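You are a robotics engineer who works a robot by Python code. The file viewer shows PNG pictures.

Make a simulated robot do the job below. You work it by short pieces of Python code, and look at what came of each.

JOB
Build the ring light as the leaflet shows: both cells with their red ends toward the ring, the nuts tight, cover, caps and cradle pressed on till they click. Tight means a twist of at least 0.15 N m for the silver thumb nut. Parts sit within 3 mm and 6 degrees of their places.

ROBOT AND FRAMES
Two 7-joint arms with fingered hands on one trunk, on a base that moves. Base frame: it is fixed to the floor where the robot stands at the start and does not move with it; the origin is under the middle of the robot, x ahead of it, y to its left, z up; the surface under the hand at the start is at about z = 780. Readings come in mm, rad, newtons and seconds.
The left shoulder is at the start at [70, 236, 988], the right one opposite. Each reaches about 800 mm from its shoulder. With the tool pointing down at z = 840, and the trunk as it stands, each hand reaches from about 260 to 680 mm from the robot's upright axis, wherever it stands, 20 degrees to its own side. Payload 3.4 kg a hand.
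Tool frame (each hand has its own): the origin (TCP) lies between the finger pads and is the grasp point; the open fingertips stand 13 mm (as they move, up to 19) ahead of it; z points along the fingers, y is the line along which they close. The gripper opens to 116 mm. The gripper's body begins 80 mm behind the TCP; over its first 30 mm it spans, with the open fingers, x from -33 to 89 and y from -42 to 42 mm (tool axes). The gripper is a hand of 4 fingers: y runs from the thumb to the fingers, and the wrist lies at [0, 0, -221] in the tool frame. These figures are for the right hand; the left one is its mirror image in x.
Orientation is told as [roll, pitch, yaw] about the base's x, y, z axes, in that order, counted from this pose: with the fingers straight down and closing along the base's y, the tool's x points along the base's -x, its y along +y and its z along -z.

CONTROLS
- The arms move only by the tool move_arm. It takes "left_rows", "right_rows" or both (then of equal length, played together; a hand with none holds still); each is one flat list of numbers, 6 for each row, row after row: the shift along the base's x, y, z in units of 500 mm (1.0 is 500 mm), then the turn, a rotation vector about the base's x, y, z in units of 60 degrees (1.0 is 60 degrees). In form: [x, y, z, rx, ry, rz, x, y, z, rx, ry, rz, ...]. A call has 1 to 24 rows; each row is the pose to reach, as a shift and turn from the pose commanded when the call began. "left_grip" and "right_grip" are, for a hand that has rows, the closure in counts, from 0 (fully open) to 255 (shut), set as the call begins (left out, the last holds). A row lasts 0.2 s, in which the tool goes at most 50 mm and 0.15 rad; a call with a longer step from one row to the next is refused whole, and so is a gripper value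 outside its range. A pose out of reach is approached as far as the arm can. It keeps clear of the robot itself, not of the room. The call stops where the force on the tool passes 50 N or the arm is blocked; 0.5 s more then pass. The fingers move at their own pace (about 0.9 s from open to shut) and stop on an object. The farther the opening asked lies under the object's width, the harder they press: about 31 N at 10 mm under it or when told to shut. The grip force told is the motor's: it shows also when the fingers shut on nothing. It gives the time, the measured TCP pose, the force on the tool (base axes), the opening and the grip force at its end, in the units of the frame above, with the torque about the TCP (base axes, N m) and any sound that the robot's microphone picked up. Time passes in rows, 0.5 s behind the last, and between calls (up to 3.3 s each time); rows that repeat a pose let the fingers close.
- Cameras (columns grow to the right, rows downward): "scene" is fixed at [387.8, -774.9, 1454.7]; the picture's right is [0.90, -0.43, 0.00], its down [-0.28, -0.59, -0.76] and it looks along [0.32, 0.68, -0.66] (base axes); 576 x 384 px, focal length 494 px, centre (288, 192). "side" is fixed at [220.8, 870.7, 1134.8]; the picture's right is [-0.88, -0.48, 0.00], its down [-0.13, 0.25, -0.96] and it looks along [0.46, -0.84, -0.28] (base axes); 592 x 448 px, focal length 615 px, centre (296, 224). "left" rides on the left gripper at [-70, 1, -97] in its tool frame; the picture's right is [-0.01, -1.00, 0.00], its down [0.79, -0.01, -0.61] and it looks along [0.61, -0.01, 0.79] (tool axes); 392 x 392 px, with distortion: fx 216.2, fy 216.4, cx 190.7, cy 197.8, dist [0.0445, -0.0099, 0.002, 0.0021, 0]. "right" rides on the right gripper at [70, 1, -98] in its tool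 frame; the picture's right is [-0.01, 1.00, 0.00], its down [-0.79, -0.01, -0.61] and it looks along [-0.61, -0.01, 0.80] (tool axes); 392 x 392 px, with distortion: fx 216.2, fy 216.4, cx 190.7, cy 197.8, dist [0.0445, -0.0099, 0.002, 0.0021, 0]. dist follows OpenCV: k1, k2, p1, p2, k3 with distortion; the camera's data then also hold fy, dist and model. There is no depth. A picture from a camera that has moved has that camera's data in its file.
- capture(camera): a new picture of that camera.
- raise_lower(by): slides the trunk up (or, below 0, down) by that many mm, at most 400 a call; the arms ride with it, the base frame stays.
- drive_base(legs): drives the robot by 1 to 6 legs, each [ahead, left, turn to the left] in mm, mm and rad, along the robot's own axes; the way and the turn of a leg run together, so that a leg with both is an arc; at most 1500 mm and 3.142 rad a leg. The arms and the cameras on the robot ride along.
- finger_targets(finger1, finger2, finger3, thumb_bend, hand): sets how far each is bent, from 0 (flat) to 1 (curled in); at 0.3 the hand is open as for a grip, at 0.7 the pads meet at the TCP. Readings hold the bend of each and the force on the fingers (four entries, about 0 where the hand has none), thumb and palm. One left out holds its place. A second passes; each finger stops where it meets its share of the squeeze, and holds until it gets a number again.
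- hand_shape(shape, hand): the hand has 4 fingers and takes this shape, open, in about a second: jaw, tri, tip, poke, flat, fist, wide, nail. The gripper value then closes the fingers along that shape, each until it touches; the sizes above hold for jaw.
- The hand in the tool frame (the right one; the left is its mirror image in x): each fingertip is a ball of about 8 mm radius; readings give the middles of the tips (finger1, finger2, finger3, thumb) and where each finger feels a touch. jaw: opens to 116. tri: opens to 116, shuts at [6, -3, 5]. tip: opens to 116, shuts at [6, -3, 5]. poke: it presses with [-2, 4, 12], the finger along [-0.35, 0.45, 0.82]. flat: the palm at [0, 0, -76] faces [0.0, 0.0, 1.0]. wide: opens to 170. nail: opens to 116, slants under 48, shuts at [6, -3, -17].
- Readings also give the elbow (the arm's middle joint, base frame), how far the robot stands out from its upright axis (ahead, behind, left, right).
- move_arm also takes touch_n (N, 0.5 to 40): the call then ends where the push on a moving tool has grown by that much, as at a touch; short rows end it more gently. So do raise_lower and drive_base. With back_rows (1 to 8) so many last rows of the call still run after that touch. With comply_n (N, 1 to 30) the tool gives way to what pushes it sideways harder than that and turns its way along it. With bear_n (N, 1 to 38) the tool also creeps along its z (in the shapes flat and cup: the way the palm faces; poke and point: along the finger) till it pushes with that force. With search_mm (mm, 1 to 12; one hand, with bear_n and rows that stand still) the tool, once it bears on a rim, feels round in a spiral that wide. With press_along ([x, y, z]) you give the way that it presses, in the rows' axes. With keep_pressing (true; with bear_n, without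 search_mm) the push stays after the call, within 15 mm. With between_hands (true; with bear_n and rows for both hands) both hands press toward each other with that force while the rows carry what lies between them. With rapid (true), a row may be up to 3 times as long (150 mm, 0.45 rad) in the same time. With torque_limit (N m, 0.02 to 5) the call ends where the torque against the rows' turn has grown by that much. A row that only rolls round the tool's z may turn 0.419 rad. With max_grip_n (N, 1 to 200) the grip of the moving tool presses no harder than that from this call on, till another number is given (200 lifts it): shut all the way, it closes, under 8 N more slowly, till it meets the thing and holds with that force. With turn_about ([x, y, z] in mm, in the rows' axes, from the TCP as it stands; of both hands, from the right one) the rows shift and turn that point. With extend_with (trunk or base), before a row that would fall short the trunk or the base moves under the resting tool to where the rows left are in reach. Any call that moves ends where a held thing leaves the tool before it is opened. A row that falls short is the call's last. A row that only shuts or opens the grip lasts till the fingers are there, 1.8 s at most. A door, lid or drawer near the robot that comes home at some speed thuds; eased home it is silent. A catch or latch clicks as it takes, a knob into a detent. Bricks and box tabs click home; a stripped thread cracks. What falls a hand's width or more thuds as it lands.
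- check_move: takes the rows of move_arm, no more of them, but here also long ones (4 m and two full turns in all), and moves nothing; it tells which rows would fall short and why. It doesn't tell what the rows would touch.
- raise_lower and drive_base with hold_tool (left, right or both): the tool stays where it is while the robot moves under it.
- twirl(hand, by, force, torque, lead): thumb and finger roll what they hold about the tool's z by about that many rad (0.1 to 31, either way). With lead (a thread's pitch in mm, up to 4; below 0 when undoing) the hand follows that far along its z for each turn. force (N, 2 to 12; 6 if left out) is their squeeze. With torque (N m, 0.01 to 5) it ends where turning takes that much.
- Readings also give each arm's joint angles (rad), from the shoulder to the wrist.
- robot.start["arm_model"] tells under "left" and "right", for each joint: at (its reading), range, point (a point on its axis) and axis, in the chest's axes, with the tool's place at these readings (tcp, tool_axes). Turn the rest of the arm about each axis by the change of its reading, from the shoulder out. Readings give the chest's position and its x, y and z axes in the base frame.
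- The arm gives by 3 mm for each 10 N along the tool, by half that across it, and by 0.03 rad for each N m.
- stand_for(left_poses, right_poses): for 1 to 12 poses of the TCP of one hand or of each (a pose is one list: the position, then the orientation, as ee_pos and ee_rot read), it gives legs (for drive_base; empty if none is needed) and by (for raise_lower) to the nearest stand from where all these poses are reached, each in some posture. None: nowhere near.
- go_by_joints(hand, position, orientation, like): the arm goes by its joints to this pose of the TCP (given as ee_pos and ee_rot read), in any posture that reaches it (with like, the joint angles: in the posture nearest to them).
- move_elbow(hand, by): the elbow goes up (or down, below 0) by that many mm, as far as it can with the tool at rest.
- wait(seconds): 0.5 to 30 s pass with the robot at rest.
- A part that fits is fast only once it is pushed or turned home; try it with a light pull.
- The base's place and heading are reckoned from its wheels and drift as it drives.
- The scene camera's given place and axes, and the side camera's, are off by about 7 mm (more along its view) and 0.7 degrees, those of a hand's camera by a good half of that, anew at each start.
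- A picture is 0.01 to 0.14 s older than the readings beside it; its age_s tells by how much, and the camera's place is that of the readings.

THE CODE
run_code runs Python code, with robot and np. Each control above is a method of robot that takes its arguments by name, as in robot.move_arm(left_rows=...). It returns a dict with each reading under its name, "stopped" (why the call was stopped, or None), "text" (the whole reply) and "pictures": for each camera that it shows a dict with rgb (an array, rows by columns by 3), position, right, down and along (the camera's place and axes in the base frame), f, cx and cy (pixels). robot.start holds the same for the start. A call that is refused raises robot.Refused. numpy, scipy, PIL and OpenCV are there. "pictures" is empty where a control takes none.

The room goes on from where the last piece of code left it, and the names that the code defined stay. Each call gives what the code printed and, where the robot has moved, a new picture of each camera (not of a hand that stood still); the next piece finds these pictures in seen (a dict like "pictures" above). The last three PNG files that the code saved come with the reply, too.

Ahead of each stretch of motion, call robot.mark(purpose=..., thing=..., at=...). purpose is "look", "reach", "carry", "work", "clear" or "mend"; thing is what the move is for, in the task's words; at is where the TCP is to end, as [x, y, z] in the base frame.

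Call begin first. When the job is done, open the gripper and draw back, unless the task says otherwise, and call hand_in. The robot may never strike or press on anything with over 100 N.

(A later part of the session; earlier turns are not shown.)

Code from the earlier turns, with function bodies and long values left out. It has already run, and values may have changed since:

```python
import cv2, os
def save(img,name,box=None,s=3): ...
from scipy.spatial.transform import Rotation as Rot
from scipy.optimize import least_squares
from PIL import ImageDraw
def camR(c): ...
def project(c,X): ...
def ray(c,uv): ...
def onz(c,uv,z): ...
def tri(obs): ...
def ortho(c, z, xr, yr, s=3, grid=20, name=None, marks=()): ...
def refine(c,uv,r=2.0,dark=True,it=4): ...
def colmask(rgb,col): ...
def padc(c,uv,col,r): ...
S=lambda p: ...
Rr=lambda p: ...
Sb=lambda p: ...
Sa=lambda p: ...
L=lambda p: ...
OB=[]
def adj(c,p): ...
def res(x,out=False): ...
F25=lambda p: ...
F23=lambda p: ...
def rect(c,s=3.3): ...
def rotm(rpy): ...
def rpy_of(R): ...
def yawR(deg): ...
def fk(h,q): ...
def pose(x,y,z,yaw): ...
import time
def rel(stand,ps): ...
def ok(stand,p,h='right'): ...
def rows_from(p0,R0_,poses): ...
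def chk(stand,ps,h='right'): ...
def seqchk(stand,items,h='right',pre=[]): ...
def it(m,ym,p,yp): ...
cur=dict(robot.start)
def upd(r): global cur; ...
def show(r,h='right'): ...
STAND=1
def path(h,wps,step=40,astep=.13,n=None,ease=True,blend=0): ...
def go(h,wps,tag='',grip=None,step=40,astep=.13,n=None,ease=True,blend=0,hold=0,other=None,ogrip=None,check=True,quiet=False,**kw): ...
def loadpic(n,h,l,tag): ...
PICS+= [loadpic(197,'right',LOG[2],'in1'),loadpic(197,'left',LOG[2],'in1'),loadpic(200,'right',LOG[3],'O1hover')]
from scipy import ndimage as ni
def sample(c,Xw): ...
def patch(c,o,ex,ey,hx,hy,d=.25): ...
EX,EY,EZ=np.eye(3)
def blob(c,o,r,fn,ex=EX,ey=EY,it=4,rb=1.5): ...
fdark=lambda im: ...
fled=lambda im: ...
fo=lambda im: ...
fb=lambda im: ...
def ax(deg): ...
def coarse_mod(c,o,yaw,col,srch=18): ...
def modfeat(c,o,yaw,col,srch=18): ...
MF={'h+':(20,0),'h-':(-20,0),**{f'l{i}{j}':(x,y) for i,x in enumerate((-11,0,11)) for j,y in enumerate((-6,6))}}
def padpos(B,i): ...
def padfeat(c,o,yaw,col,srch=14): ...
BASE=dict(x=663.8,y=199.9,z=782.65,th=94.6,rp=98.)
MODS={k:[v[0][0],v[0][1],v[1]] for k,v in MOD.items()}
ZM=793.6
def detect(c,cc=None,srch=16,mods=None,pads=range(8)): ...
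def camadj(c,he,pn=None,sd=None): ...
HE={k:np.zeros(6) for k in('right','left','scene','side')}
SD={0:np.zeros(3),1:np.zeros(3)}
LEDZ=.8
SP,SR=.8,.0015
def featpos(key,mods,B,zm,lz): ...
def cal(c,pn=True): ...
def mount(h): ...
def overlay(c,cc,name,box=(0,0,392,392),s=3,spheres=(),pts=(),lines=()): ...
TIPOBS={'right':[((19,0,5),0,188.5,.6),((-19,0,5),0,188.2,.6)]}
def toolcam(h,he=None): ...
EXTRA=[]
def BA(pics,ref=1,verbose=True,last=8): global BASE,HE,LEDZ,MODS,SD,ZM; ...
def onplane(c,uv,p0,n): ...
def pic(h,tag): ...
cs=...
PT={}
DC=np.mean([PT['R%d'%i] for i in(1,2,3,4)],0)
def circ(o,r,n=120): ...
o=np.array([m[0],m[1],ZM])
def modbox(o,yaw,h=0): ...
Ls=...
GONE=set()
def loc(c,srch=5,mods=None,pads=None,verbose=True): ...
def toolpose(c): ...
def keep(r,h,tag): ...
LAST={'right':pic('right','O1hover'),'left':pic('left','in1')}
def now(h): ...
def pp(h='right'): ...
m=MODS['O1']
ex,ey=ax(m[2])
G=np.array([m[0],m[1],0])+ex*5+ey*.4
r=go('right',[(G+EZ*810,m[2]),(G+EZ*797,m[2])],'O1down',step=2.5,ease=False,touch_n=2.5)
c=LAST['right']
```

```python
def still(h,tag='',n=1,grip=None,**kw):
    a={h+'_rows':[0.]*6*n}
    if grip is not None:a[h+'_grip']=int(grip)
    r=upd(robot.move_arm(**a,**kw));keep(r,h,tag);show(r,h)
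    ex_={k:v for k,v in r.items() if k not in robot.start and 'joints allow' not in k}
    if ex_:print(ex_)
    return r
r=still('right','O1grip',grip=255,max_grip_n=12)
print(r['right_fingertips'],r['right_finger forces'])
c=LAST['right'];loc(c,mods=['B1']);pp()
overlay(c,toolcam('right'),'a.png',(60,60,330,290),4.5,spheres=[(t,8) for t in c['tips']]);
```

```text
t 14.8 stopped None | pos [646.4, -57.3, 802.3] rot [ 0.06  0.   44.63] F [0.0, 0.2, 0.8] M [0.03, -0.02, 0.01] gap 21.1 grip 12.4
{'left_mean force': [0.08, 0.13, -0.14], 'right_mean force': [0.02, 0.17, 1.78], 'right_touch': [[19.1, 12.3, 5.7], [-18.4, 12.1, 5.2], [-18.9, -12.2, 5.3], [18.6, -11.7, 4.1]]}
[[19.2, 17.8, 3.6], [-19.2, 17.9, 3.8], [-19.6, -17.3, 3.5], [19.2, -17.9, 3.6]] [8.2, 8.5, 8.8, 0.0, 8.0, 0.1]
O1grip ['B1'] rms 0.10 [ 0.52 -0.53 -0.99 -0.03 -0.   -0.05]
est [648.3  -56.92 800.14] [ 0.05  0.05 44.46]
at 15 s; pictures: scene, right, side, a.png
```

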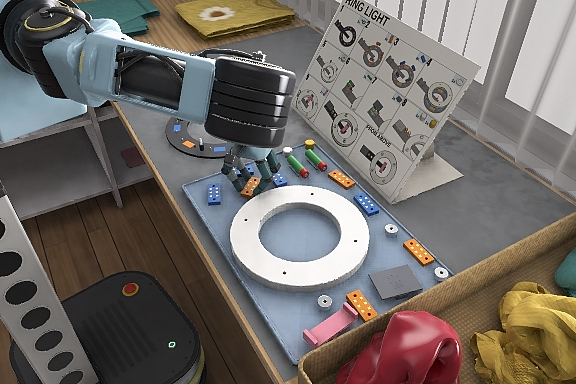

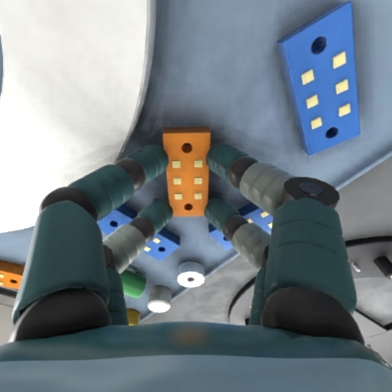

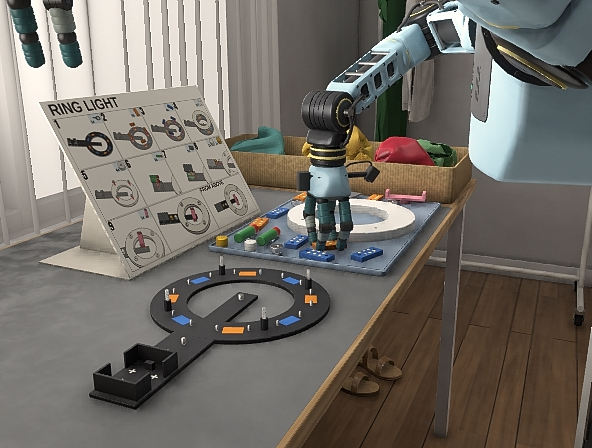

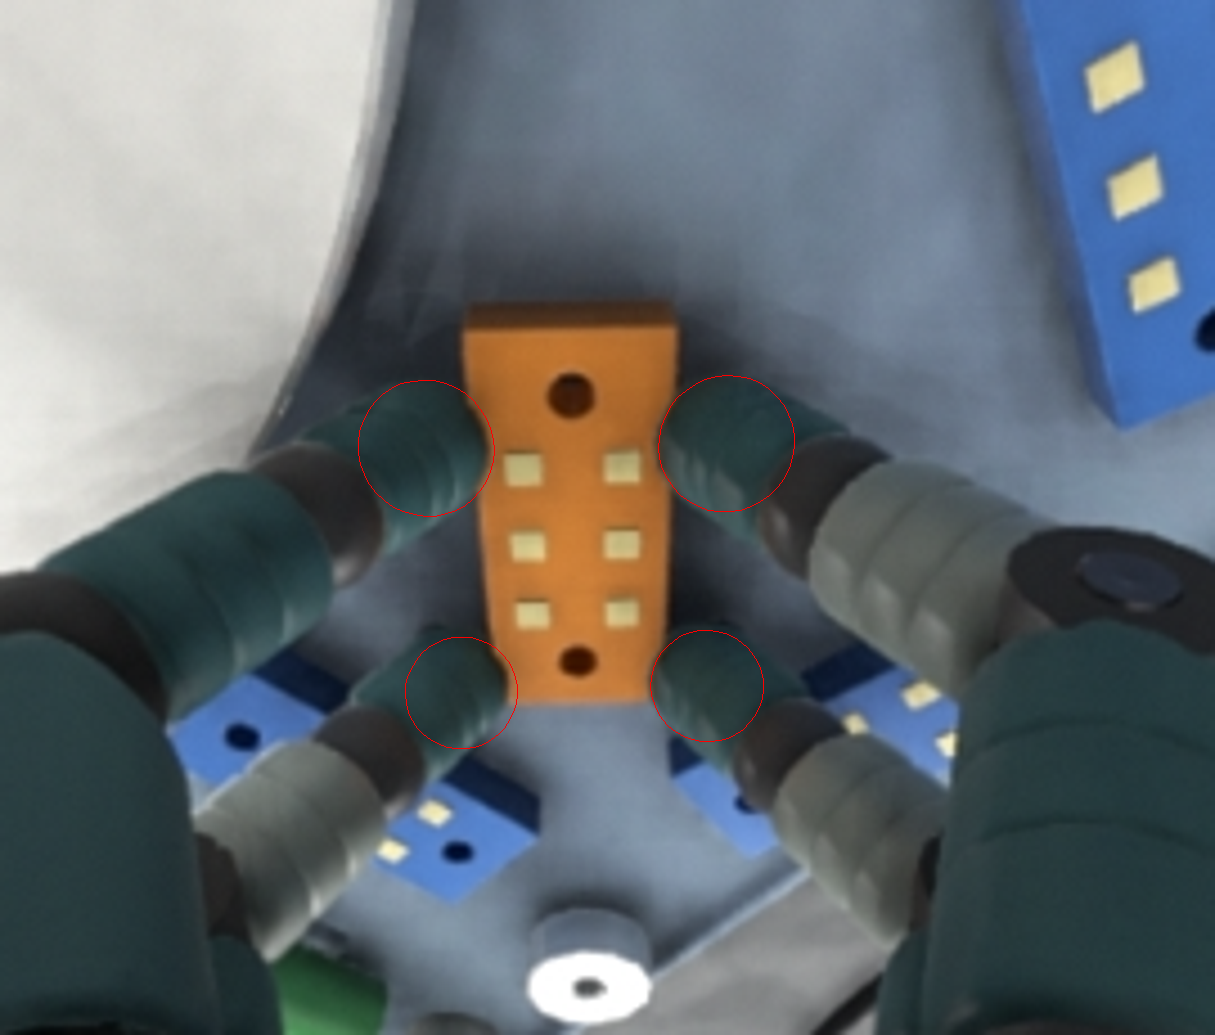

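```python
def inhand(c,guess=None,verbose=True):
    tc=toolcam(c)
    g=np.array([5,0,4.,0,0,0]) if guess is None else np.array(guess,float)
    # module frame: x along tool x, z up = -tool z
    F0=np.diag([1.,-1,-1])
    def pts(g):
        R=Rot.from_rotvec(g[3:]).as_matrix()@F0
        return R,np.array([g[:3]+R@[x,y,LEDZ if k[0]=='l' else 0] for k,(x,y) in MF.items()])
    for it_ in range(3):
        R,Xm=pts(g)
        if it_==0:
            im,v,A,B=patch(tc,g[:3],R[:,0],R[:,1],25+9,10+6,.5)
            a=np.arange(-25,25.01,.5);b=np.arange(-9,9.01,.5);TA,TB=np.meshgrid(a,b);T_=np.zeros_like(TA)
            for k,(x,y) in MF.items():
                if k[0]=='l':T_[(abs(TA-x)<2)&(abs(TB-y)<2)]=1
                else:T_[np.hypot(TA-x,TB)<2.5]=-1.3
            mm=cv2.matchTemplate(im.mean(2).astype(np.float32),ni.gaussian_filter(T_,2).astype(np.float32),cv2.TM_CCOEFF_NORMED);j,i=np.unravel_index(mm.argmax(),mm.shape)
            g[:3]+=R[:,0]*(A[0,i]+25)+R[:,1]*(B[j,0]+9);R,Xm=pts(g)
        U=[];idx=[]
        for i,k in enumerate(MF):
            b=blob(tc,Xm[i],3.6,fdark if k[0]=='h' else fled,R[:,0],R[:,1],rb=.8)
            if b is not None and np.linalg.norm(b[0]-Xm[i])<2.5:U.append(project(tc,b[0]));idx.append(i)
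        U=np.array(U)
        s=least_squares(lambda g:np.r_[(project(tc,pts(g)[1][idx])-U).ravel()/.1,g[3:5]/.03],g,loss='soft_l1',x_scale=[1,1,1,.02,.02,.02]);g=s.x
    if verbose:print('inhand',g[:3],np.degrees(g[3:]),'n',len(idx),'rms %.2f'%(s.fun[:-2].std()*.1),'score %.2f'%mm.max())
    return g
g0=inhand(LAST['right'])
GONE.add('O1')
o,yw=padpos(BASE,0);yw-=180;print(o,yw)
p,R=now('right');ex,ey=ax(yw)
robot.mark(purpose='carry',thing='orange LED board',at=[float(v) for v in o+ex*5+EZ*12])
r=go('right',[(p+EZ*12,None)],'O1lift',step=8,n=2,ease=False) if False else None
r=go('right',[(p+EZ*55,None),(o+ex*5+EZ*62,yw)],'O1over',step=32,blend=1)
c=LAST['right'];g=inhand(c);loc(c);pp()
save(c['rgb'],'a.png',None,3)
```

```text
inhand [ 4.81 -0.5   4.76] [ 0.37 -0.75 -0.05] n 8 rms 0.12 score 0.89
[618.05 279.42 785.99] 27.052768821797486
t 18.9 stopped None | pos [621.2, 283.2, 848.4] rot [-0.17  0.17 27.04] F [0.4, 0.1, 0.0] M [0.01, -0.02, 0.0] gap 21.8 grip 12.0
{'right_touch': [[19.1, 12.4, 4.8], [-19.0, 11.6, 5.8], [-18.7, -11.9, 4.2], [19.1, -12.6, 3.4]], "right joints allow a turn about the tool's z of": [0.175, -5.76]}
inhand [ 4.35 -0.56  5.11] [ 1.69 -0.46 -0.07] n 8 rms 0.13 score 0.89
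no features
est [622.86 282.71 846.24] [-0.18  0.22 27.08]
at 19 s; pictures: scene, right, side, a.png
```

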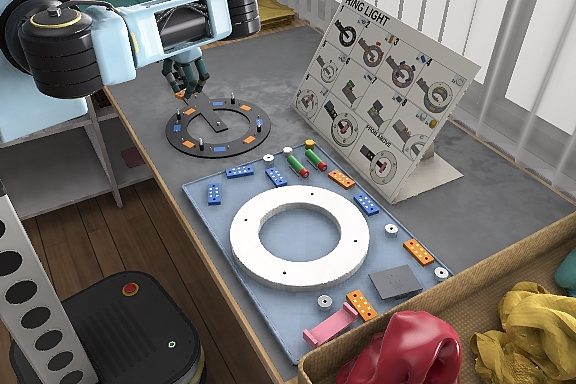

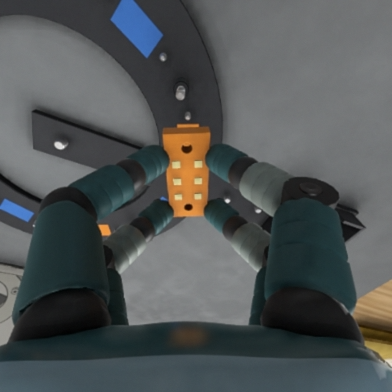

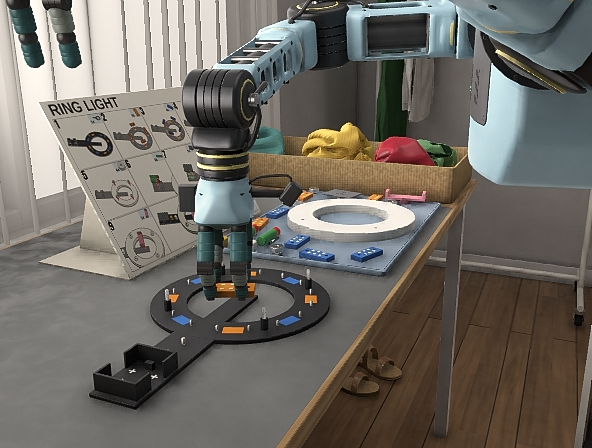

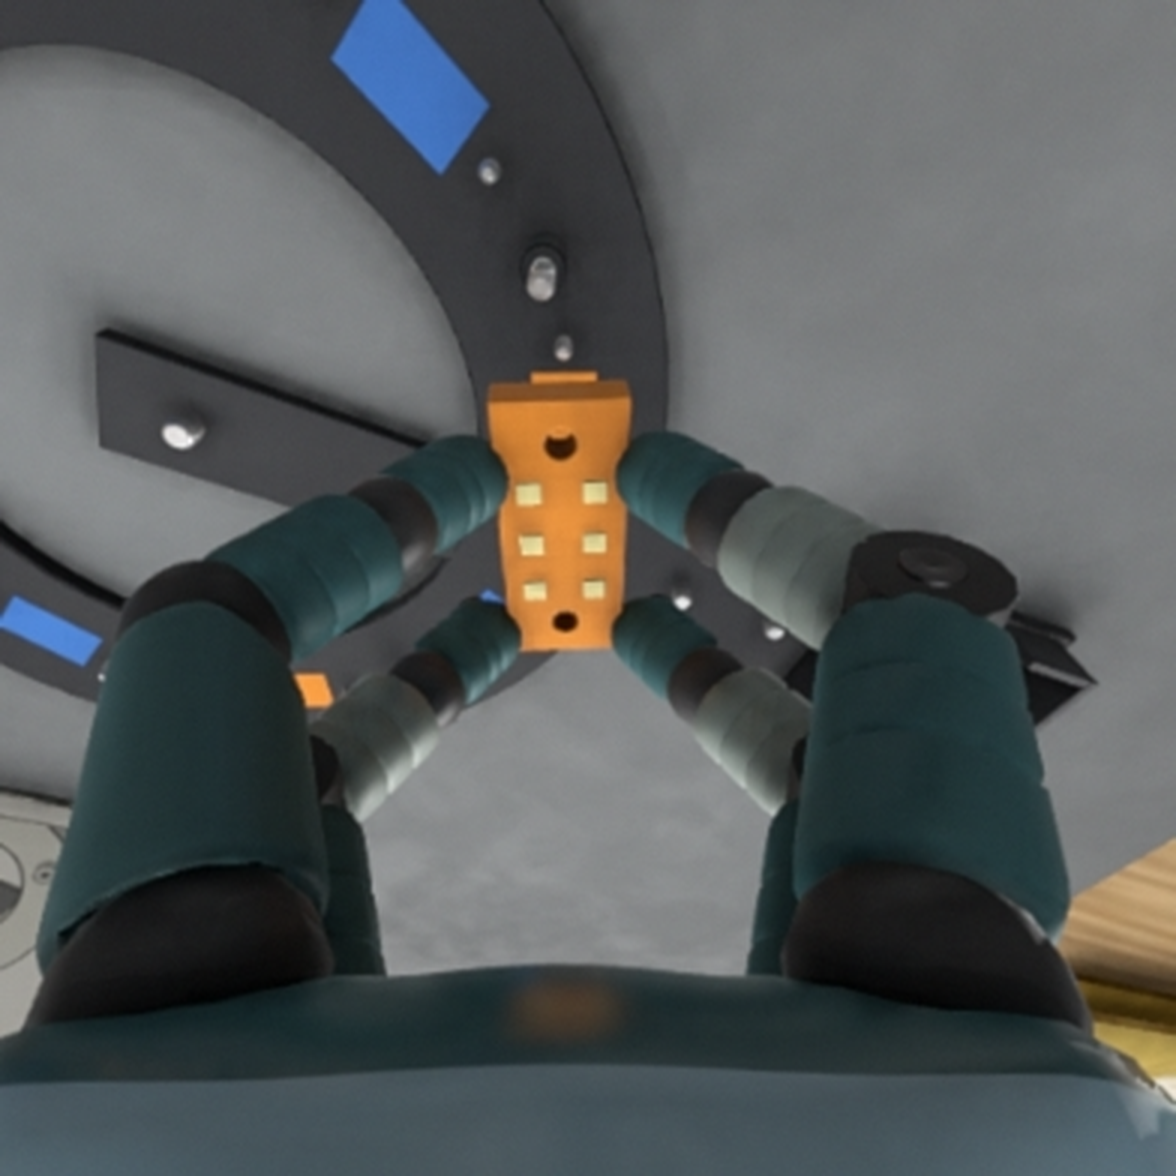

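```python
def handmask(c,held=()):
    tc=toolcam(c['hand']);M=np.zeros((392,392),np.uint8);M[315:]=1
    sph=[]
    for t in c.get('tips',np.array([[19,66,5],[-19,66,5],[-19,-66,5],[19,-66,5.]])):
        s=np.sign(t[1]);y=abs(t[1]);mid=np.array([t[0],s*(47+.17*y),-38]);dis=np.array([t[0],s*(y+(mid[1]*s-y)*.37),t[2]-15]);b=np.array([t[0],s*33,-82])
        for a,e,r0,r1 in((t,dis,10.5,11.5),(dis,mid,11.5,15),(mid,b,15,14)):
            for u in np.linspace(0,1,7):sph.append((a+(e-a)*u,r0+(r1-r0)*u))
    for o,r in sph:
        n=o-tc['position'];n/=np.linalg.norm(n);a=np.cross(n,[.3,.5,.1]);a/=np.linalg.norm(a);b=np.cross(n,a);t=np.linspace(0,2*np.pi,20)[:,None]
        cv2.fillConvexPoly(M,cv2.convexHull(np.clip(project(tc,o+r*(np.cos(t)*a+np.sin(t)*b)),-500,900).astype(np.int32)),1)
    for pts in held: cv2.fillConvexPoly(M,cv2.convexHull(project(tc,np.array(pts,float)).astype(np.int32)),1)
    return M>0
def heldbox(o,hx,hy,z0,z1): return [[o[0]+a*hx,o[1]+b*hy,z] for a in(-1,1) for b in(-1,1) for z in(z0,z1)]
GEO=dict(pa=13.2,pb=9.2,ro=124.,ri=72.)
def edgepos(k,B):
    if k[0]=='e':
        o,yw=padpos(B,k[1]);ex,ey=ax(yw);return o+ex*k[2]*B['pa']+ey*k[3]*B['pb']
    a=np.radians(B['th']+k[2]);r=B['ro'] if k[1]=='o' else B['ri']
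    return np.array([B['x']+r*np.cos(a),B['y']+r*np.sin(a),B['z']-.3])
BASE.update(GEO)
def edges(c,cc,srch=4,pads=None,ring=True):
    rgb=c['rgb'].astype(np.float32);H,W=rgb.shape[:2]
    M=handmask(c,c.get('held',())) if c['hand'] in('left','right') else np.zeros((H,W),bool)
    out=[];cand=[]
    for i in (range(8) if pads is None else pads):
        o,yw=padpos(BASE,i);ex,ey=ax(yw)
        for u in(-.7,-.25,.25,.7):
            for s in(-1,1):cand+=[(('e',i,u,s),ey*s,ex),(('e',i,s,u),ex*s,ey)]
    if ring:
        for a in np.arange(22,340,4.):
            er,et=ax(BASE['th']+a);cand+=[(('r','o',a),er,et),(('r','i',a),-er,et)]
    for k,nw,tw in cand:
        Xw=edgepos(k,BASE);q=camR(cc)@(Xw-cc['position'])
        if q[2]<20 or np.hypot(q[0],q[1])>1.35*q[2]:continue
        if k[0]=='r' and nw@(cc['position']-Xw)>-.08*np.linalg.norm(q):continue
        u0=project(cc,Xw);t=project(cc,Xw+tw)-u0;ppm=np.linalg.norm(t);t/=ppm;n=np.array([t[1],-t[0]]);dn=(project(cc,Xw+nw)-u0)@n
        if dn<0:n=-n
        if abs(dn)<.35:continue
        w=srch*abs(dn)+3.5;s=np.arange(-w,w+.01,.25);pts=u0+s[:,None,None]*n+np.array([-1,0,1.])[None,:,None]*t*min(1,ppm)
        if pts.min()<1 or pts[...,0].max()>W-2 or pts[...,1].max()>H-2:continue
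        pr=cv2.remap(rgb,pts[...,0].astype(np.float32),pts[...,1].astype(np.float32),cv2.INTER_LINEAR).mean(1)
        lum=pr.mean(1);col=(fb(pr) if k[1]%2 else fo(pr)) if k[0]=='e' else None
        g=-lum if k[0]=='e' else lum
        d=np.gradient(ni.gaussian_filter1d(-col if k[0]=='e' else g,3));d[:12]=0;d[-12:]=0;j=d.argmax()
        if j<13 or j>len(s)-14:continue
        pj=pts[j-12:j+13,1].round().astype(int)
        if M[pj[:,1],pj[:,0]].any():continue
        a_,b_=pr[j-12:j-8].mean(0),pr[j+9:j+13].mean(0)
        if k[0]=='e':
            if col[j-12:j-8].mean()<55 or np.ptp(b_)>22 or b_.mean()>a_.mean()*.9:continue
        else:
            if np.ptp(a_)>14 or np.ptp(b_)>14 or b_.mean()<a_.mean()*1.15 or b_.mean()>a_.mean()*3:continue
            if lum[j-12:j-8].std()>4:continue
        y=g[j-9:j+10];lo,hi=(-a_.mean(),-b_.mean()) if k[0]=='e' else(a_.mean(),b_.mean());y=(y-lo)/(hi-lo)
        ii=np.where((y[:-1]<.5)&(y[1:]>=.5))[0]
        if len(ii)!=1:continue
        ii=ii[0];sj=s[j-9+ii]+.25*(.5-y[ii])/(y[ii+1]-y[ii])
        out.append((k,u0+sj*n,n))
    c['eo']=out;return out
c=LAST['right'];c['held']=[heldbox(g,31,14,g[2]-2,g[2]+10)]
eo=edges(c,cal(c),4);print(len(eo))
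def showedges(c,name,s=3):
    cc=cal(c);im=c['rgb'].copy()
    if c['hand'] in('left','right'):M=handmask(c,c.get('held',()));im[M]=im[M]*.7+[60,0,0]
    I=overlay({'rgb':im},cc,None,(0,0,im.shape[1],im.shape[0]),s,pts=[edgepos(k,BASE) for k,u,n in c['eo']]);d=ImageDraw.Draw(I)
    for k,u,n in c['eo']:
        x,y=(u+.5)*s;d.ellipse([x-2,y-2,x+2,y+2],fill=(0,255,0))
    I.save(name)
showedges(c,'a.png')
```

```text
30
at 19 s; pictures: a.png
```

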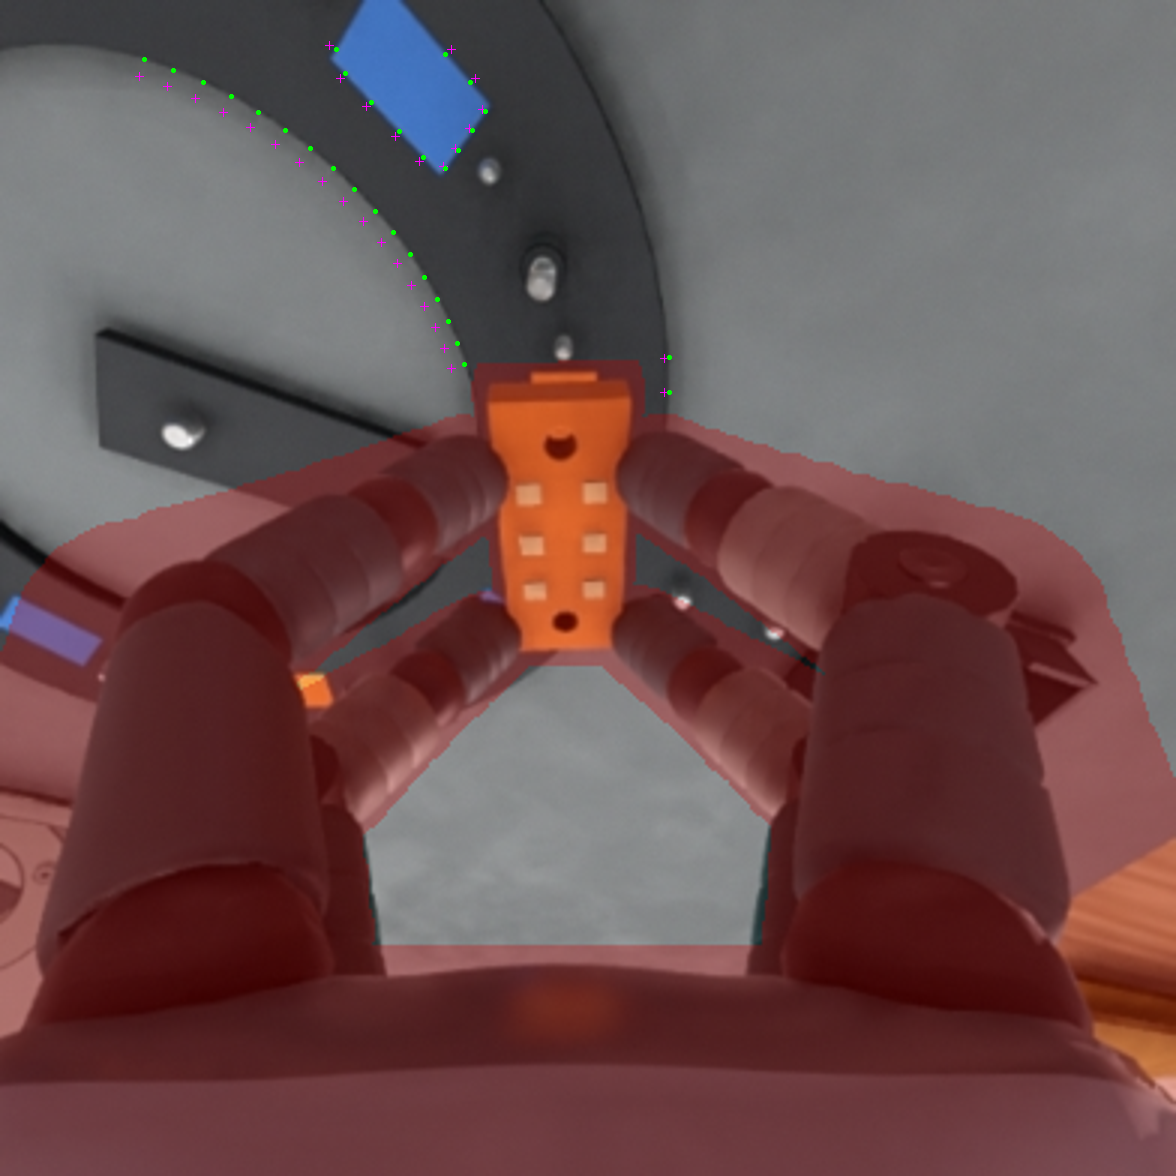

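```python
BK=['x','y','z','th','rp','pa','pb','ro','ri']
def prep(c):
    ob=c.get('ob',{});eo=c.get('eo',[])
    d={}
    mk=[k for k in ob if k[0]!='p'];pk=[k for k in ob if k[0]=='p']
    d['mi']=np.array([list(MODS).index(k[0]) for k in mk],int);d['ml']=np.array([[*MF[k[1]],k[1][0]=='l'] for k in mk],float).reshape(-1,3)
    d['U']=np.array([ob[k] for k in mk+pk]).reshape(-1,2)
    # base points: angle, weights of rp,ro,ri, a, b, dz
    bp=[[22.5+45*k[1],1,0,0,0,0,0] for k in pk]
    for k,u,n in eo: bp.append([22.5+45*k[1],1,0,0,k[2],k[3],0] if k[0]=='e' else [k[2],0,k[1]=='o',k[1]=='i',0,0,-.3])
    d['bp']=np.array(bp,float).reshape(-1,7);d['EU']=np.array([u for k,u,n in eo]).reshape(-1,2);d['EN']=np.array([n for k,u,n in eo]).reshape(-1,2)
    d['EW']=np.array([1/.25 if k[0]=='e' else 1/.45 for k,u,n in eo]);return d
def pres(d,cc,mo,B,zm,lz):
    m=mo[d['mi']];a=np.radians(m[:,2]);l=d['ml']
    X1=np.c_[m[:,0]+l[:,0]*np.cos(a)-l[:,1]*np.sin(a),m[:,1]+l[:,0]*np.sin(a)+l[:,1]*np.cos(a),zm+lz*l[:,2]]
    b=d['bp'];a=np.radians(B['th']+b[:,0]);r=b[:,1]*B['rp']+b[:,2]*B['ro']+b[:,3]*B['ri']-b[:,5]*B['pb'];t=b[:,4]*B['pa']
    X2=np.c_[B['x']+r*np.cos(a)-t*np.sin(a),B['y']+r*np.sin(a)+t*np.cos(a),B['z']+b[:,6]]
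    uv=project(cc,np.vstack([X1,X2]));n=len(d['U'])
    return np.r_[(uv[:n]-d['U']).ravel()/.15,((uv[n:]-d['EU'])*d['EN']).sum(1)*d['EW']]
def BA(pics,ref=1,verbose=True,last=8):
    global HE,SD,MODS,BASE,ZM,LEDZ
    pics=[c for c in pics if len(c.get('ob',{}))+len(c.get('eo',[]))>0 and not c.get('skip')];D=[prep(c) for c in pics]
    mk=list(MODS);hk=list(HE);sk=[s for s in SD if s!=ref];nb=len(BK)
    x0=np.r_[np.concatenate([HE[k] for k in hk]),np.concatenate([SD[k] for k in sk]),np.concatenate([MODS[k] for k in mk]),[BASE[k] for k in BK],ZM,LEDZ,np.concatenate([c.get('pn',np.zeros(6)) for c in pics])]
    def un(x):
        he={k:x[6*j:6*j+6] for j,k in enumerate(hk)};i=6*len(hk)
        sd={k:x[i+3*j:i+3*j+3] for j,k in enumerate(sk)};sd[ref]=np.zeros(3);i+=3*len(sk)
        mo=x[i:i+3*len(mk)].reshape(-1,3);i+=3*len(mk)
        B=dict(zip(BK,x[i:i+nb]));i+=nb
        return he,sd,mo,B,x[i],x[i+1],x[i+2:].reshape(-1,6)
    ng=len(x0)-6*len(pics);i0=6*len(hk)+3*len(sk);lens=[]
    def f(x):
        he,sd,mo,B,zm,lz,pn=un(x);r=[];lens.clear()
        for c,d,n in zip(pics,D,pn):
            e=pres(d,camadj(c,he[c['hand']],n,sd[c['stand']]),mo,B,zm,lz)
            c['rms']=np.sqrt((e**2).mean());r.append(e);r.append(n/np.array([SP]*3+[SR]*3));lens.append(len(e)+6)
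        for k in hk:
            sp,sr=(6,.009) if k in('scene','side') else (3,.005);r.append(he[k]/np.array([sp]*3+[sr]*3))
            if k in TIPOBS:
                tc=toolcam(k,he[k]);r.append([(project(tc,np.array(p,float))[j]-v)/s for p,j,v,s in TIPOBS[k]])
        for g in EXTRA:r.append(g(he,B,zm))
        for k in sk:r.append(sd[k]/[15,15,.03])
        r.append([(lz-.8)/.5]);r.append((x[i0:ng]-x0[i0:ng])/30)
        return np.concatenate(r)
    m=len(f(x0));rowpic=np.full(m,-1);i=0
    for j,n in enumerate(lens):rowpic[i:i+n]=j;i+=n
    def jac(x,r):
        J=np.zeros((m,len(x)))
        for k in range(ng):
            y=x.copy();y[k]+=1e-6;J[:,k]=(f(y)-r)/1e-6
        ii=np.where(rowpic>=0)[0]
        for k in range(6):
            y=x.copy();y[ng+k::6]+=1e-6;J[ii,ng+6*rowpic[ii]+k]=((f(y)-r)/1e-6)[ii]
        return J
    x=x0.copy()
    for it_ in range(8):
        r=f(x)
        if it_<2:J=jac(x,r)
        w=1/np.sqrt(1+(r/(2.5 if it_>1 else 8))**2);A=J*w[:,None];dx=np.linalg.solve(A.T@A,-A.T@(r*w));x=x+dx
    f(x)
    HE,SD,mo,BASE,ZM,LEDZ,pn=un(x);BASE={k:float(v) for k,v in BASE.items()};MODS=dict(zip(mk,mo))
    for c,n in zip(pics,pn):c['pn']=n
    if verbose:
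        sg=np.sqrt(np.diag(np.linalg.inv(A.T@A)));k6=np.array([1,1,1,57.3,57.3,57.3])
        for j,k in enumerate(hk[:2]):print(k,HE[k]*k6,'+-',sg[6*j:6*j+6]*k6,toolcam(k)['position'])
        print('stands',{k:v*[1,1,57.3] for k,v in SD.items()});print({k:round(v,2) for k,v in BASE.items()},'zm %.2f'%ZM,'sig',sg[ng-nb-2:ng-nb+2])
        for c in pics[-last:]:print(c['hand'],c['tag'],len(c.get('ob',[])),len(c.get('eo',[])),'chi %.2f'%c['rms'],c['pn']*k6)
def loc(c,srch=4,mods=None,pads=None,verbose=True,ring=True):
    c.pop('pn',None);pads=[i for i in range(8) if i not in GONE] if pads is None else pads
    for rep in range(2):
        if rep==0: detect(c,cal(c),srch,[k for k in MODS if k not in GONE] if mods is None else mods,[])
        edges(c,cal(c),srch if rep==0 else 1.5,pads,ring)
        if not c['ob'] and not c['eo']:
            if verbose:print('no features')
            return
        d=prep(c);mo=np.array(list(MODS.values()))
        f=lambda n:np.r_[pres(d,camadj(c,HE[c['hand']],n,SD[c['stand']]),mo,BASE,ZM,LEDZ),n/np.array([SP]*3+[SR]*3)]
        s=least_squares(f,np.zeros(6),loss='soft_l1',x_scale=[1,1,1,.002,.002,.002]);c['pn']=s.x;c['rms']=np.sqrt((s.fun[:-6]**2).mean())
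    if verbose:print(c['tag'],sorted(set(k[0] for k in c['ob'])),sorted(set(str(k[1]) for k,u,n in c['eo'])),len(c['eo']),'chi %.2f'%c['rms'],s.x*[1,1,1,57.3,57.3,57.3])
BASE.update(pb=8.2,ri=75)
SP,SR=.5,.001
EXTRA=[lambda he,B,zm:[(camadj(pic('right','O1down'),he['right'],pic('right','O1down')['pn'])['position'][2]+toolcam('right',he['right'])['position'][2]-11.9-(zm-8))/1.]] if False else []
for c in PICS:
    if c['hand']!='side':edges(c,cal(c),2.5)
t=time.time();BA(PICS,last=13);print(time.time()-t)
```

```text
right [ 0.86 -0.64 -5.36 -0.15  0.28  0.43] +- [0.32 0.63 1.6  0.05 0.06 0.07] [  73.35    1.5  -101.37]
left [ 7.01 -3.7  -3.45 -0.33 -0.   -0.13] +- [0.81 1.71 1.07 0.09 0.08 0.08] [-74.71  -5.56 -97.7 ]
stands {0: array([-0.04, -3.98, -0.2 ]), 1: array([0., 0., 0.])}
{'x': 662.76, 'y': 192.09, 'z': 785.88, 'th': 94.44, 'rp': 98.01, 'pa': 13.15, 'pb': 8.28, 'ro': 125.41, 'ri': 74.85} zm 796.07 sig [0.86 0.62 1.45 0.08]
side fixed 6 0 chi 0.70 [-0.02 -0.04 -0.02  0.   -0.   -0.  ]
scene fixed 72 45 chi 0.74 [ 0.    0.   -0.05 -0.    0.    0.  ]
left start 9 68 chi 1.06 [ 0.03  0.04 -0.    0.01 -0.02 -0.03]
right start 26 34 chi 0.53 [-0.01 -0.    0.06 -0.02 -0.    0.03]
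left drive 7 151 chi 0.83 [ 0.28  0.16  0.14 -0.02 -0.01  0.04]
right drive 4 99 chi 0.71 [ 0.3   0.11  0.49  0.05 -0.05 -0.01]
right in1 44 129 chi 0.91 [-0.11  0.54 -0.02 -0.01 -0.01 -0.04]
left in1 5 70 chi 0.97 [-0.14 -0.28 -0.12 -0.    0.04 -0.  ]
right O1hover 24 24 chi 0.78 [-0.76 -0.47 -0.52 -0.    0.03  0.03]
right O1pre 16 9 chi 0.59 [-0.05 -0.02  0.12  0.01  0.04 -0.02]
right O1down 16 4 chi 0.49 [ 0.26  0.71  0.07  0.01 -0.01  0.01]
right O1grip 8 0 chi 0.47 [ 0.2  -0.36 -1.13 -0.03 -0.   -0.01]
right O1over 0 31 chi 0.66 [-0.14 -0.23  2.81 -0.02  0.    0.01]
1.6193015575408936
at 19 s; pictures: none, as the robot has not moved
```

```python
SP=1.2
BA(PICS,last=3)
def place_pose(g,i,yw,dz):
    o,_=padpos(BASE,i)
    R=yawR(yw+np.degrees(g[5]))
    top=o+EZ*(7.7+dz)
    return top-R@g[:3],R
def pins(i,h=7):
    o,yw=padpos(BASE,i);ex,ey=ax(yw);return [o+ex*20+EZ*h,o-ex*20+EZ*h]
def report(c,g,i):
    p,R=toolpose(c);Rm=R@Rot.from_rotvec(g[3:]).as_matrix();top=p+R@g[:3];o,yw=padpos(BASE,i);ex,ey=ax(yw)
    e=Rm[:,0];a=(np.degrees(np.arctan2(e[1],e[0]))-yw+90)%180-90
    print('board vs pad: along %.2f inward %.2f bottom above plate %.2f yaw %.2f tilt'%((top-o)@ex,(top-o)@ey,top[2]-8-o[2]+.3,a),np.degrees(Rm[2,:2]))
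def pinview(c,i,name='a.png',box=(110,60,270,240),s=7):
    cc=cal(c);Ls=[]
    for j in range(8):
        for q in pins(j,0): 
            if np.linalg.norm(q-cc['position'])<220:Ls+=[circ(q,2,20),circ(q+EZ*7,2,20)]
    overlay(c,cc,name,box,s,lines=Ls)
yw=padpos(BASE,0)[1]-180
tp,tR=place_pose(g,0,yw,11);print(tp,np.degrees(rpy_of(tR)));pp()
r=go('right',[(tp,tR)],'O1low',step=15)
c=LAST['right'];g=inhand(c,g);c['held']=[heldbox(g,29,13,g[2]-1,g[2]+9)];loc(c);pp();report(c,g,0);pinview(c,0)
showedges(c,'b.png')
```

```text
right [ 0.73 -0.63 -5.8  -0.14  0.32  0.37] +- [0.33 0.63 1.86 0.05 0.08 0.1 ] [  73.61    1.37 -101.73]
left [ 6.37 -3.   -3.19 -0.35  0.05 -0.18] +- [1.17 1.96 1.34 0.1  0.09 0.11] [-73.98  -4.92 -97.92]
stands {0: array([ 0.18, -4.65, -0.2 ]), 1: array([0., 0., 0.])}
{'x': 662.29, 'y': 192.02, 'z': 785.94, 'th': 94.51, 'rp': 98.08, 'pa': 13.16, 'pb': 8.28, 'ro': 125.52, 'ri': 74.9} zm 796.17 sig [1.07 0.82 1.66 0.12]
right O1down 16 4 chi 0.49 [ 0.23  0.66 -0.15  0.   -0.01  0.01]
right O1grip 8 0 chi 0.46 [ 0.17 -0.41 -1.43 -0.01  0.   -0.01]
right O1over 0 31 chi 0.63 [-0.61 -0.14  2.85 -0.01  0.    0.01]
[621.37 281.88 809.75] [ 0.    0.   26.94]
est [622.24 282.56 849.08] [-0.19  0.22 27.09]
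t 20.2 stopped None | pos [621.0, 282.4, 810.4] rot [ 0.   -0.06 26.64] F [-0.3, -0.3, -0.1] M [-0.02, 0.0, -0.01] gap 21.8 grip 12.1
{'right_touch': [[19.3, 12.1, 5.2], [-18.9, 11.9, 4.9], [-18.7, -11.8, 3.9], [18.7, -11.4, 4.4]], "right joints allow a turn about the tool's z of": [0.175, -5.76]}
inhand [ 4.85 -0.56  4.44] [ 1.71 -0.62 -0.1 ] n 8 rms 0.13 score 0.89
O1low [] ['1', '7', 'i', 'o'] 42 chi 1.18 [-1.14 -1.24  1.76 -0.07  0.08  0.01]
est [621.34 281.43 809.39] [ 0.03 -0.03 26.67]
board vs pad: along 0.73 inward 0.36 bottom above plate 11.31 yaw -0.23 tilt [-0.65 -1.68]
at 20 s; pictures: scene, right, side, a.png, b.png
```

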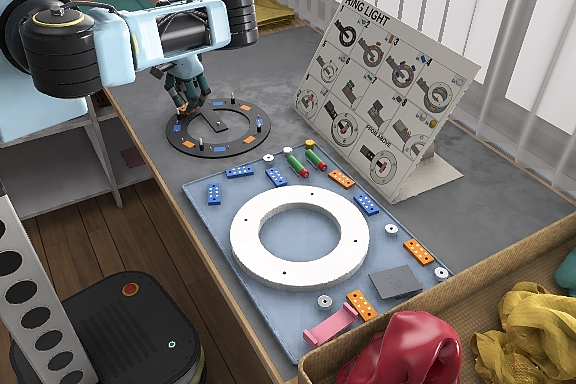

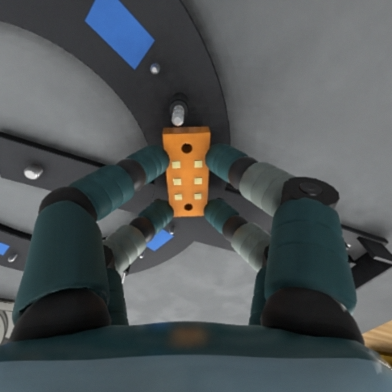

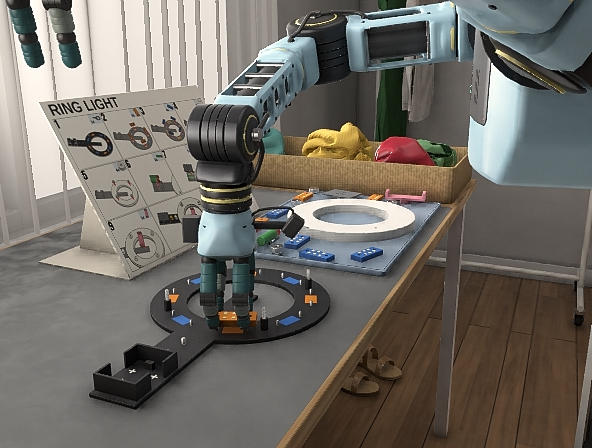

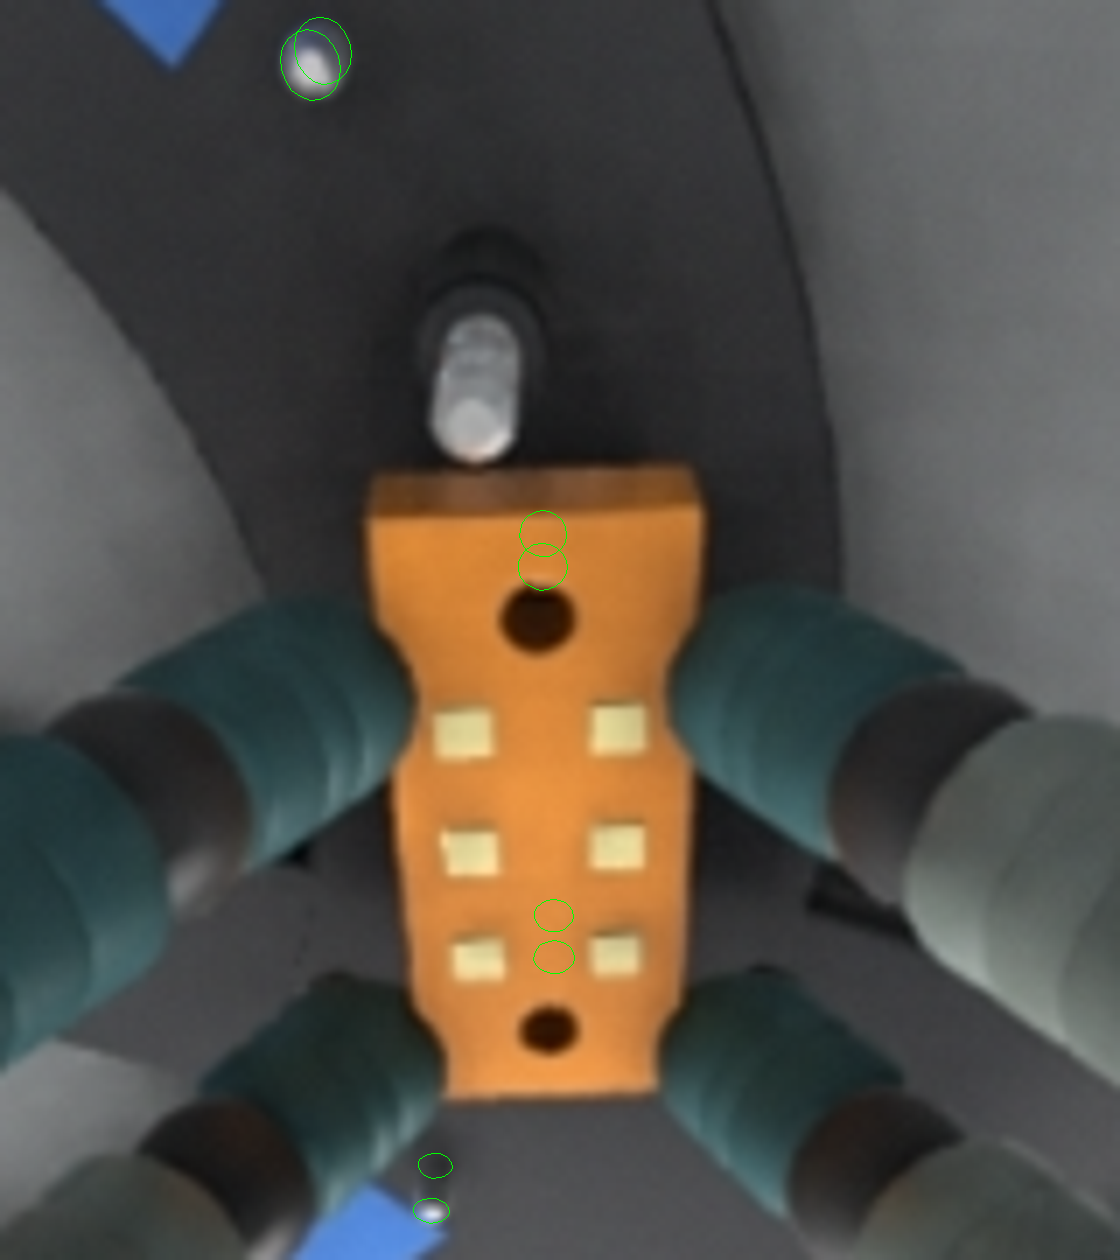

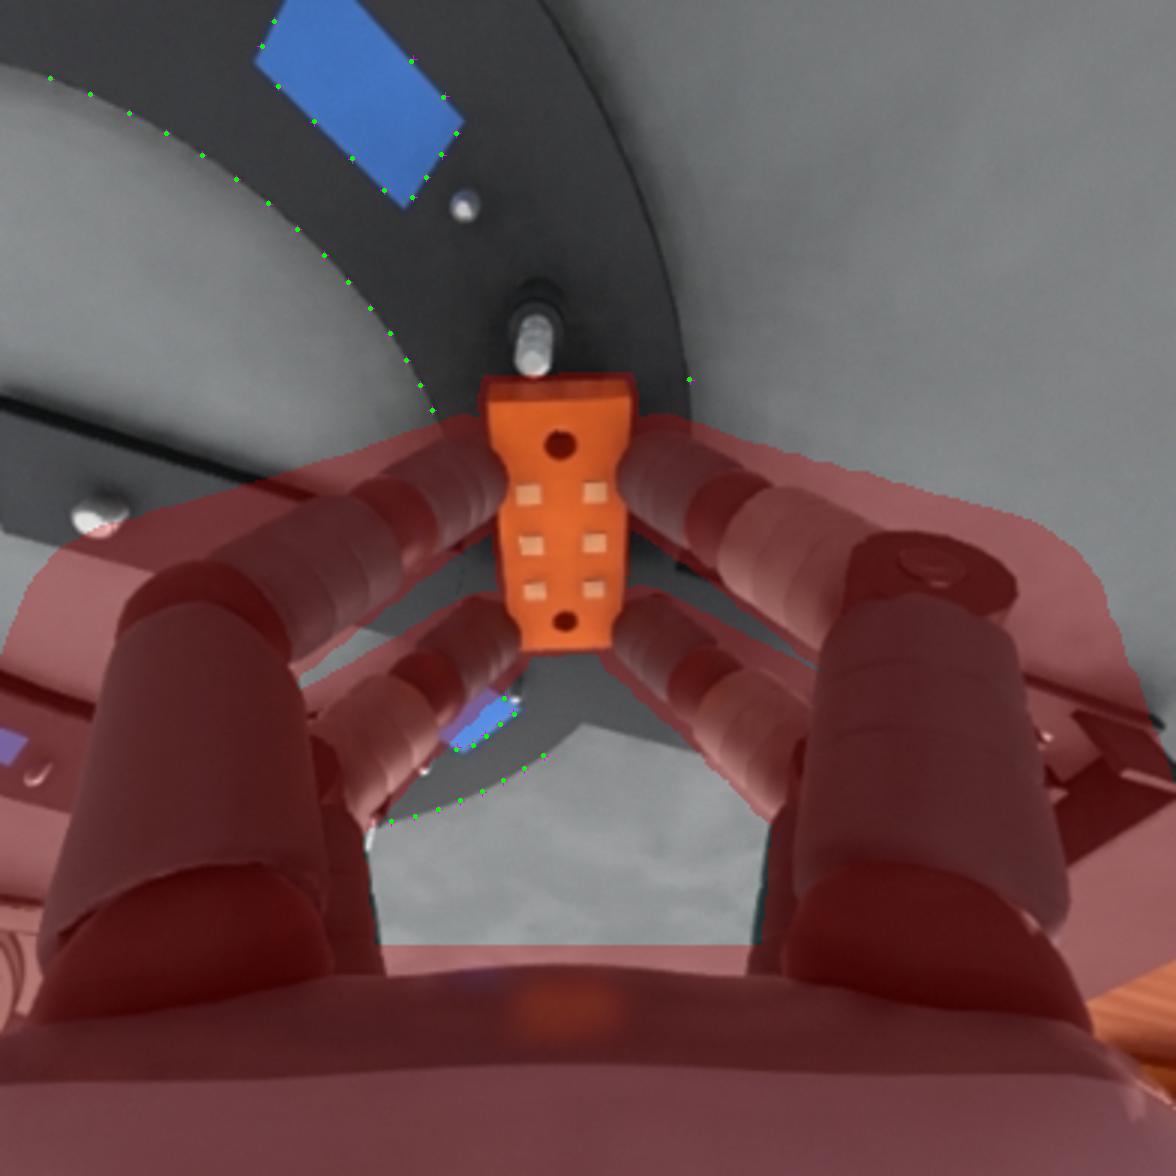

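```python
tp,tR=place_pose(g,0,yw,8.5);tp2,_=place_pose(g,0,yw,-2.5)
r=go('right',[(tp,tR),(tp2,tR)],'O1set',step=2,ease=False,touch_n=4)
c=LAST['right'];g2=inhand(c,g);c['held']=[heldbox(g,29,13,g[2]-1,g[2]+9)];loc(c);pp();report(c,g2,0);pinview(c,0)
print(r['right_fingertips'])
```

```text
t 22.4 stopped stopped in row 7 (right hand): the force on the tool changed by as much as was asked; the commanded pose now lies on the row's line, as far along as the tool got | pos [621.3, 281.8, 799.6] rot [ 0.   -0.06 27.1 ] F [0.6, 0.2, -0.1] M [0.03, -0.01, -0.01] gap 21.8 grip 11.9
{'right_touch': [[18.7, 12.0, 4.5], [-18.8, 11.8, 5.0], [-18.8, -11.6, 4.1], [19.6, -12.5, 4.4]], "right joints allow a turn about the tool's z of": [0.175, -5.76], 'stopped in row 7 (right hand)': "the force on the tool changed by as much as was asked; the commanded pose now lies on the row's line, as far along as the tool got"}
inhand [ 4.48 -0.73  4.9 ] [ 2.05 -1.94  0.04] n 8 rms 0.09 score 0.83
O1set [] ['1', '7', 'i', 'o'] 42 chi 1.26 [-1.32  0.33  0.7  -0.06  0.09  0.08]
est [622.06 282.05 799.02] [-0.04  0.14 27.21]
board vs pad: along -0.55 inward 0.35 bottom above plate 0.50 yaw 0.19 tilt [-1.8  -2.09]
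[[18.8, 16.9, 4.2], [-18.6, 16.2, 3.3], [-19.6, -17.3, 3.5], [19.3, -17.2, 3.7]]
at 22 s; pictures: scene, right, side, a.png
```

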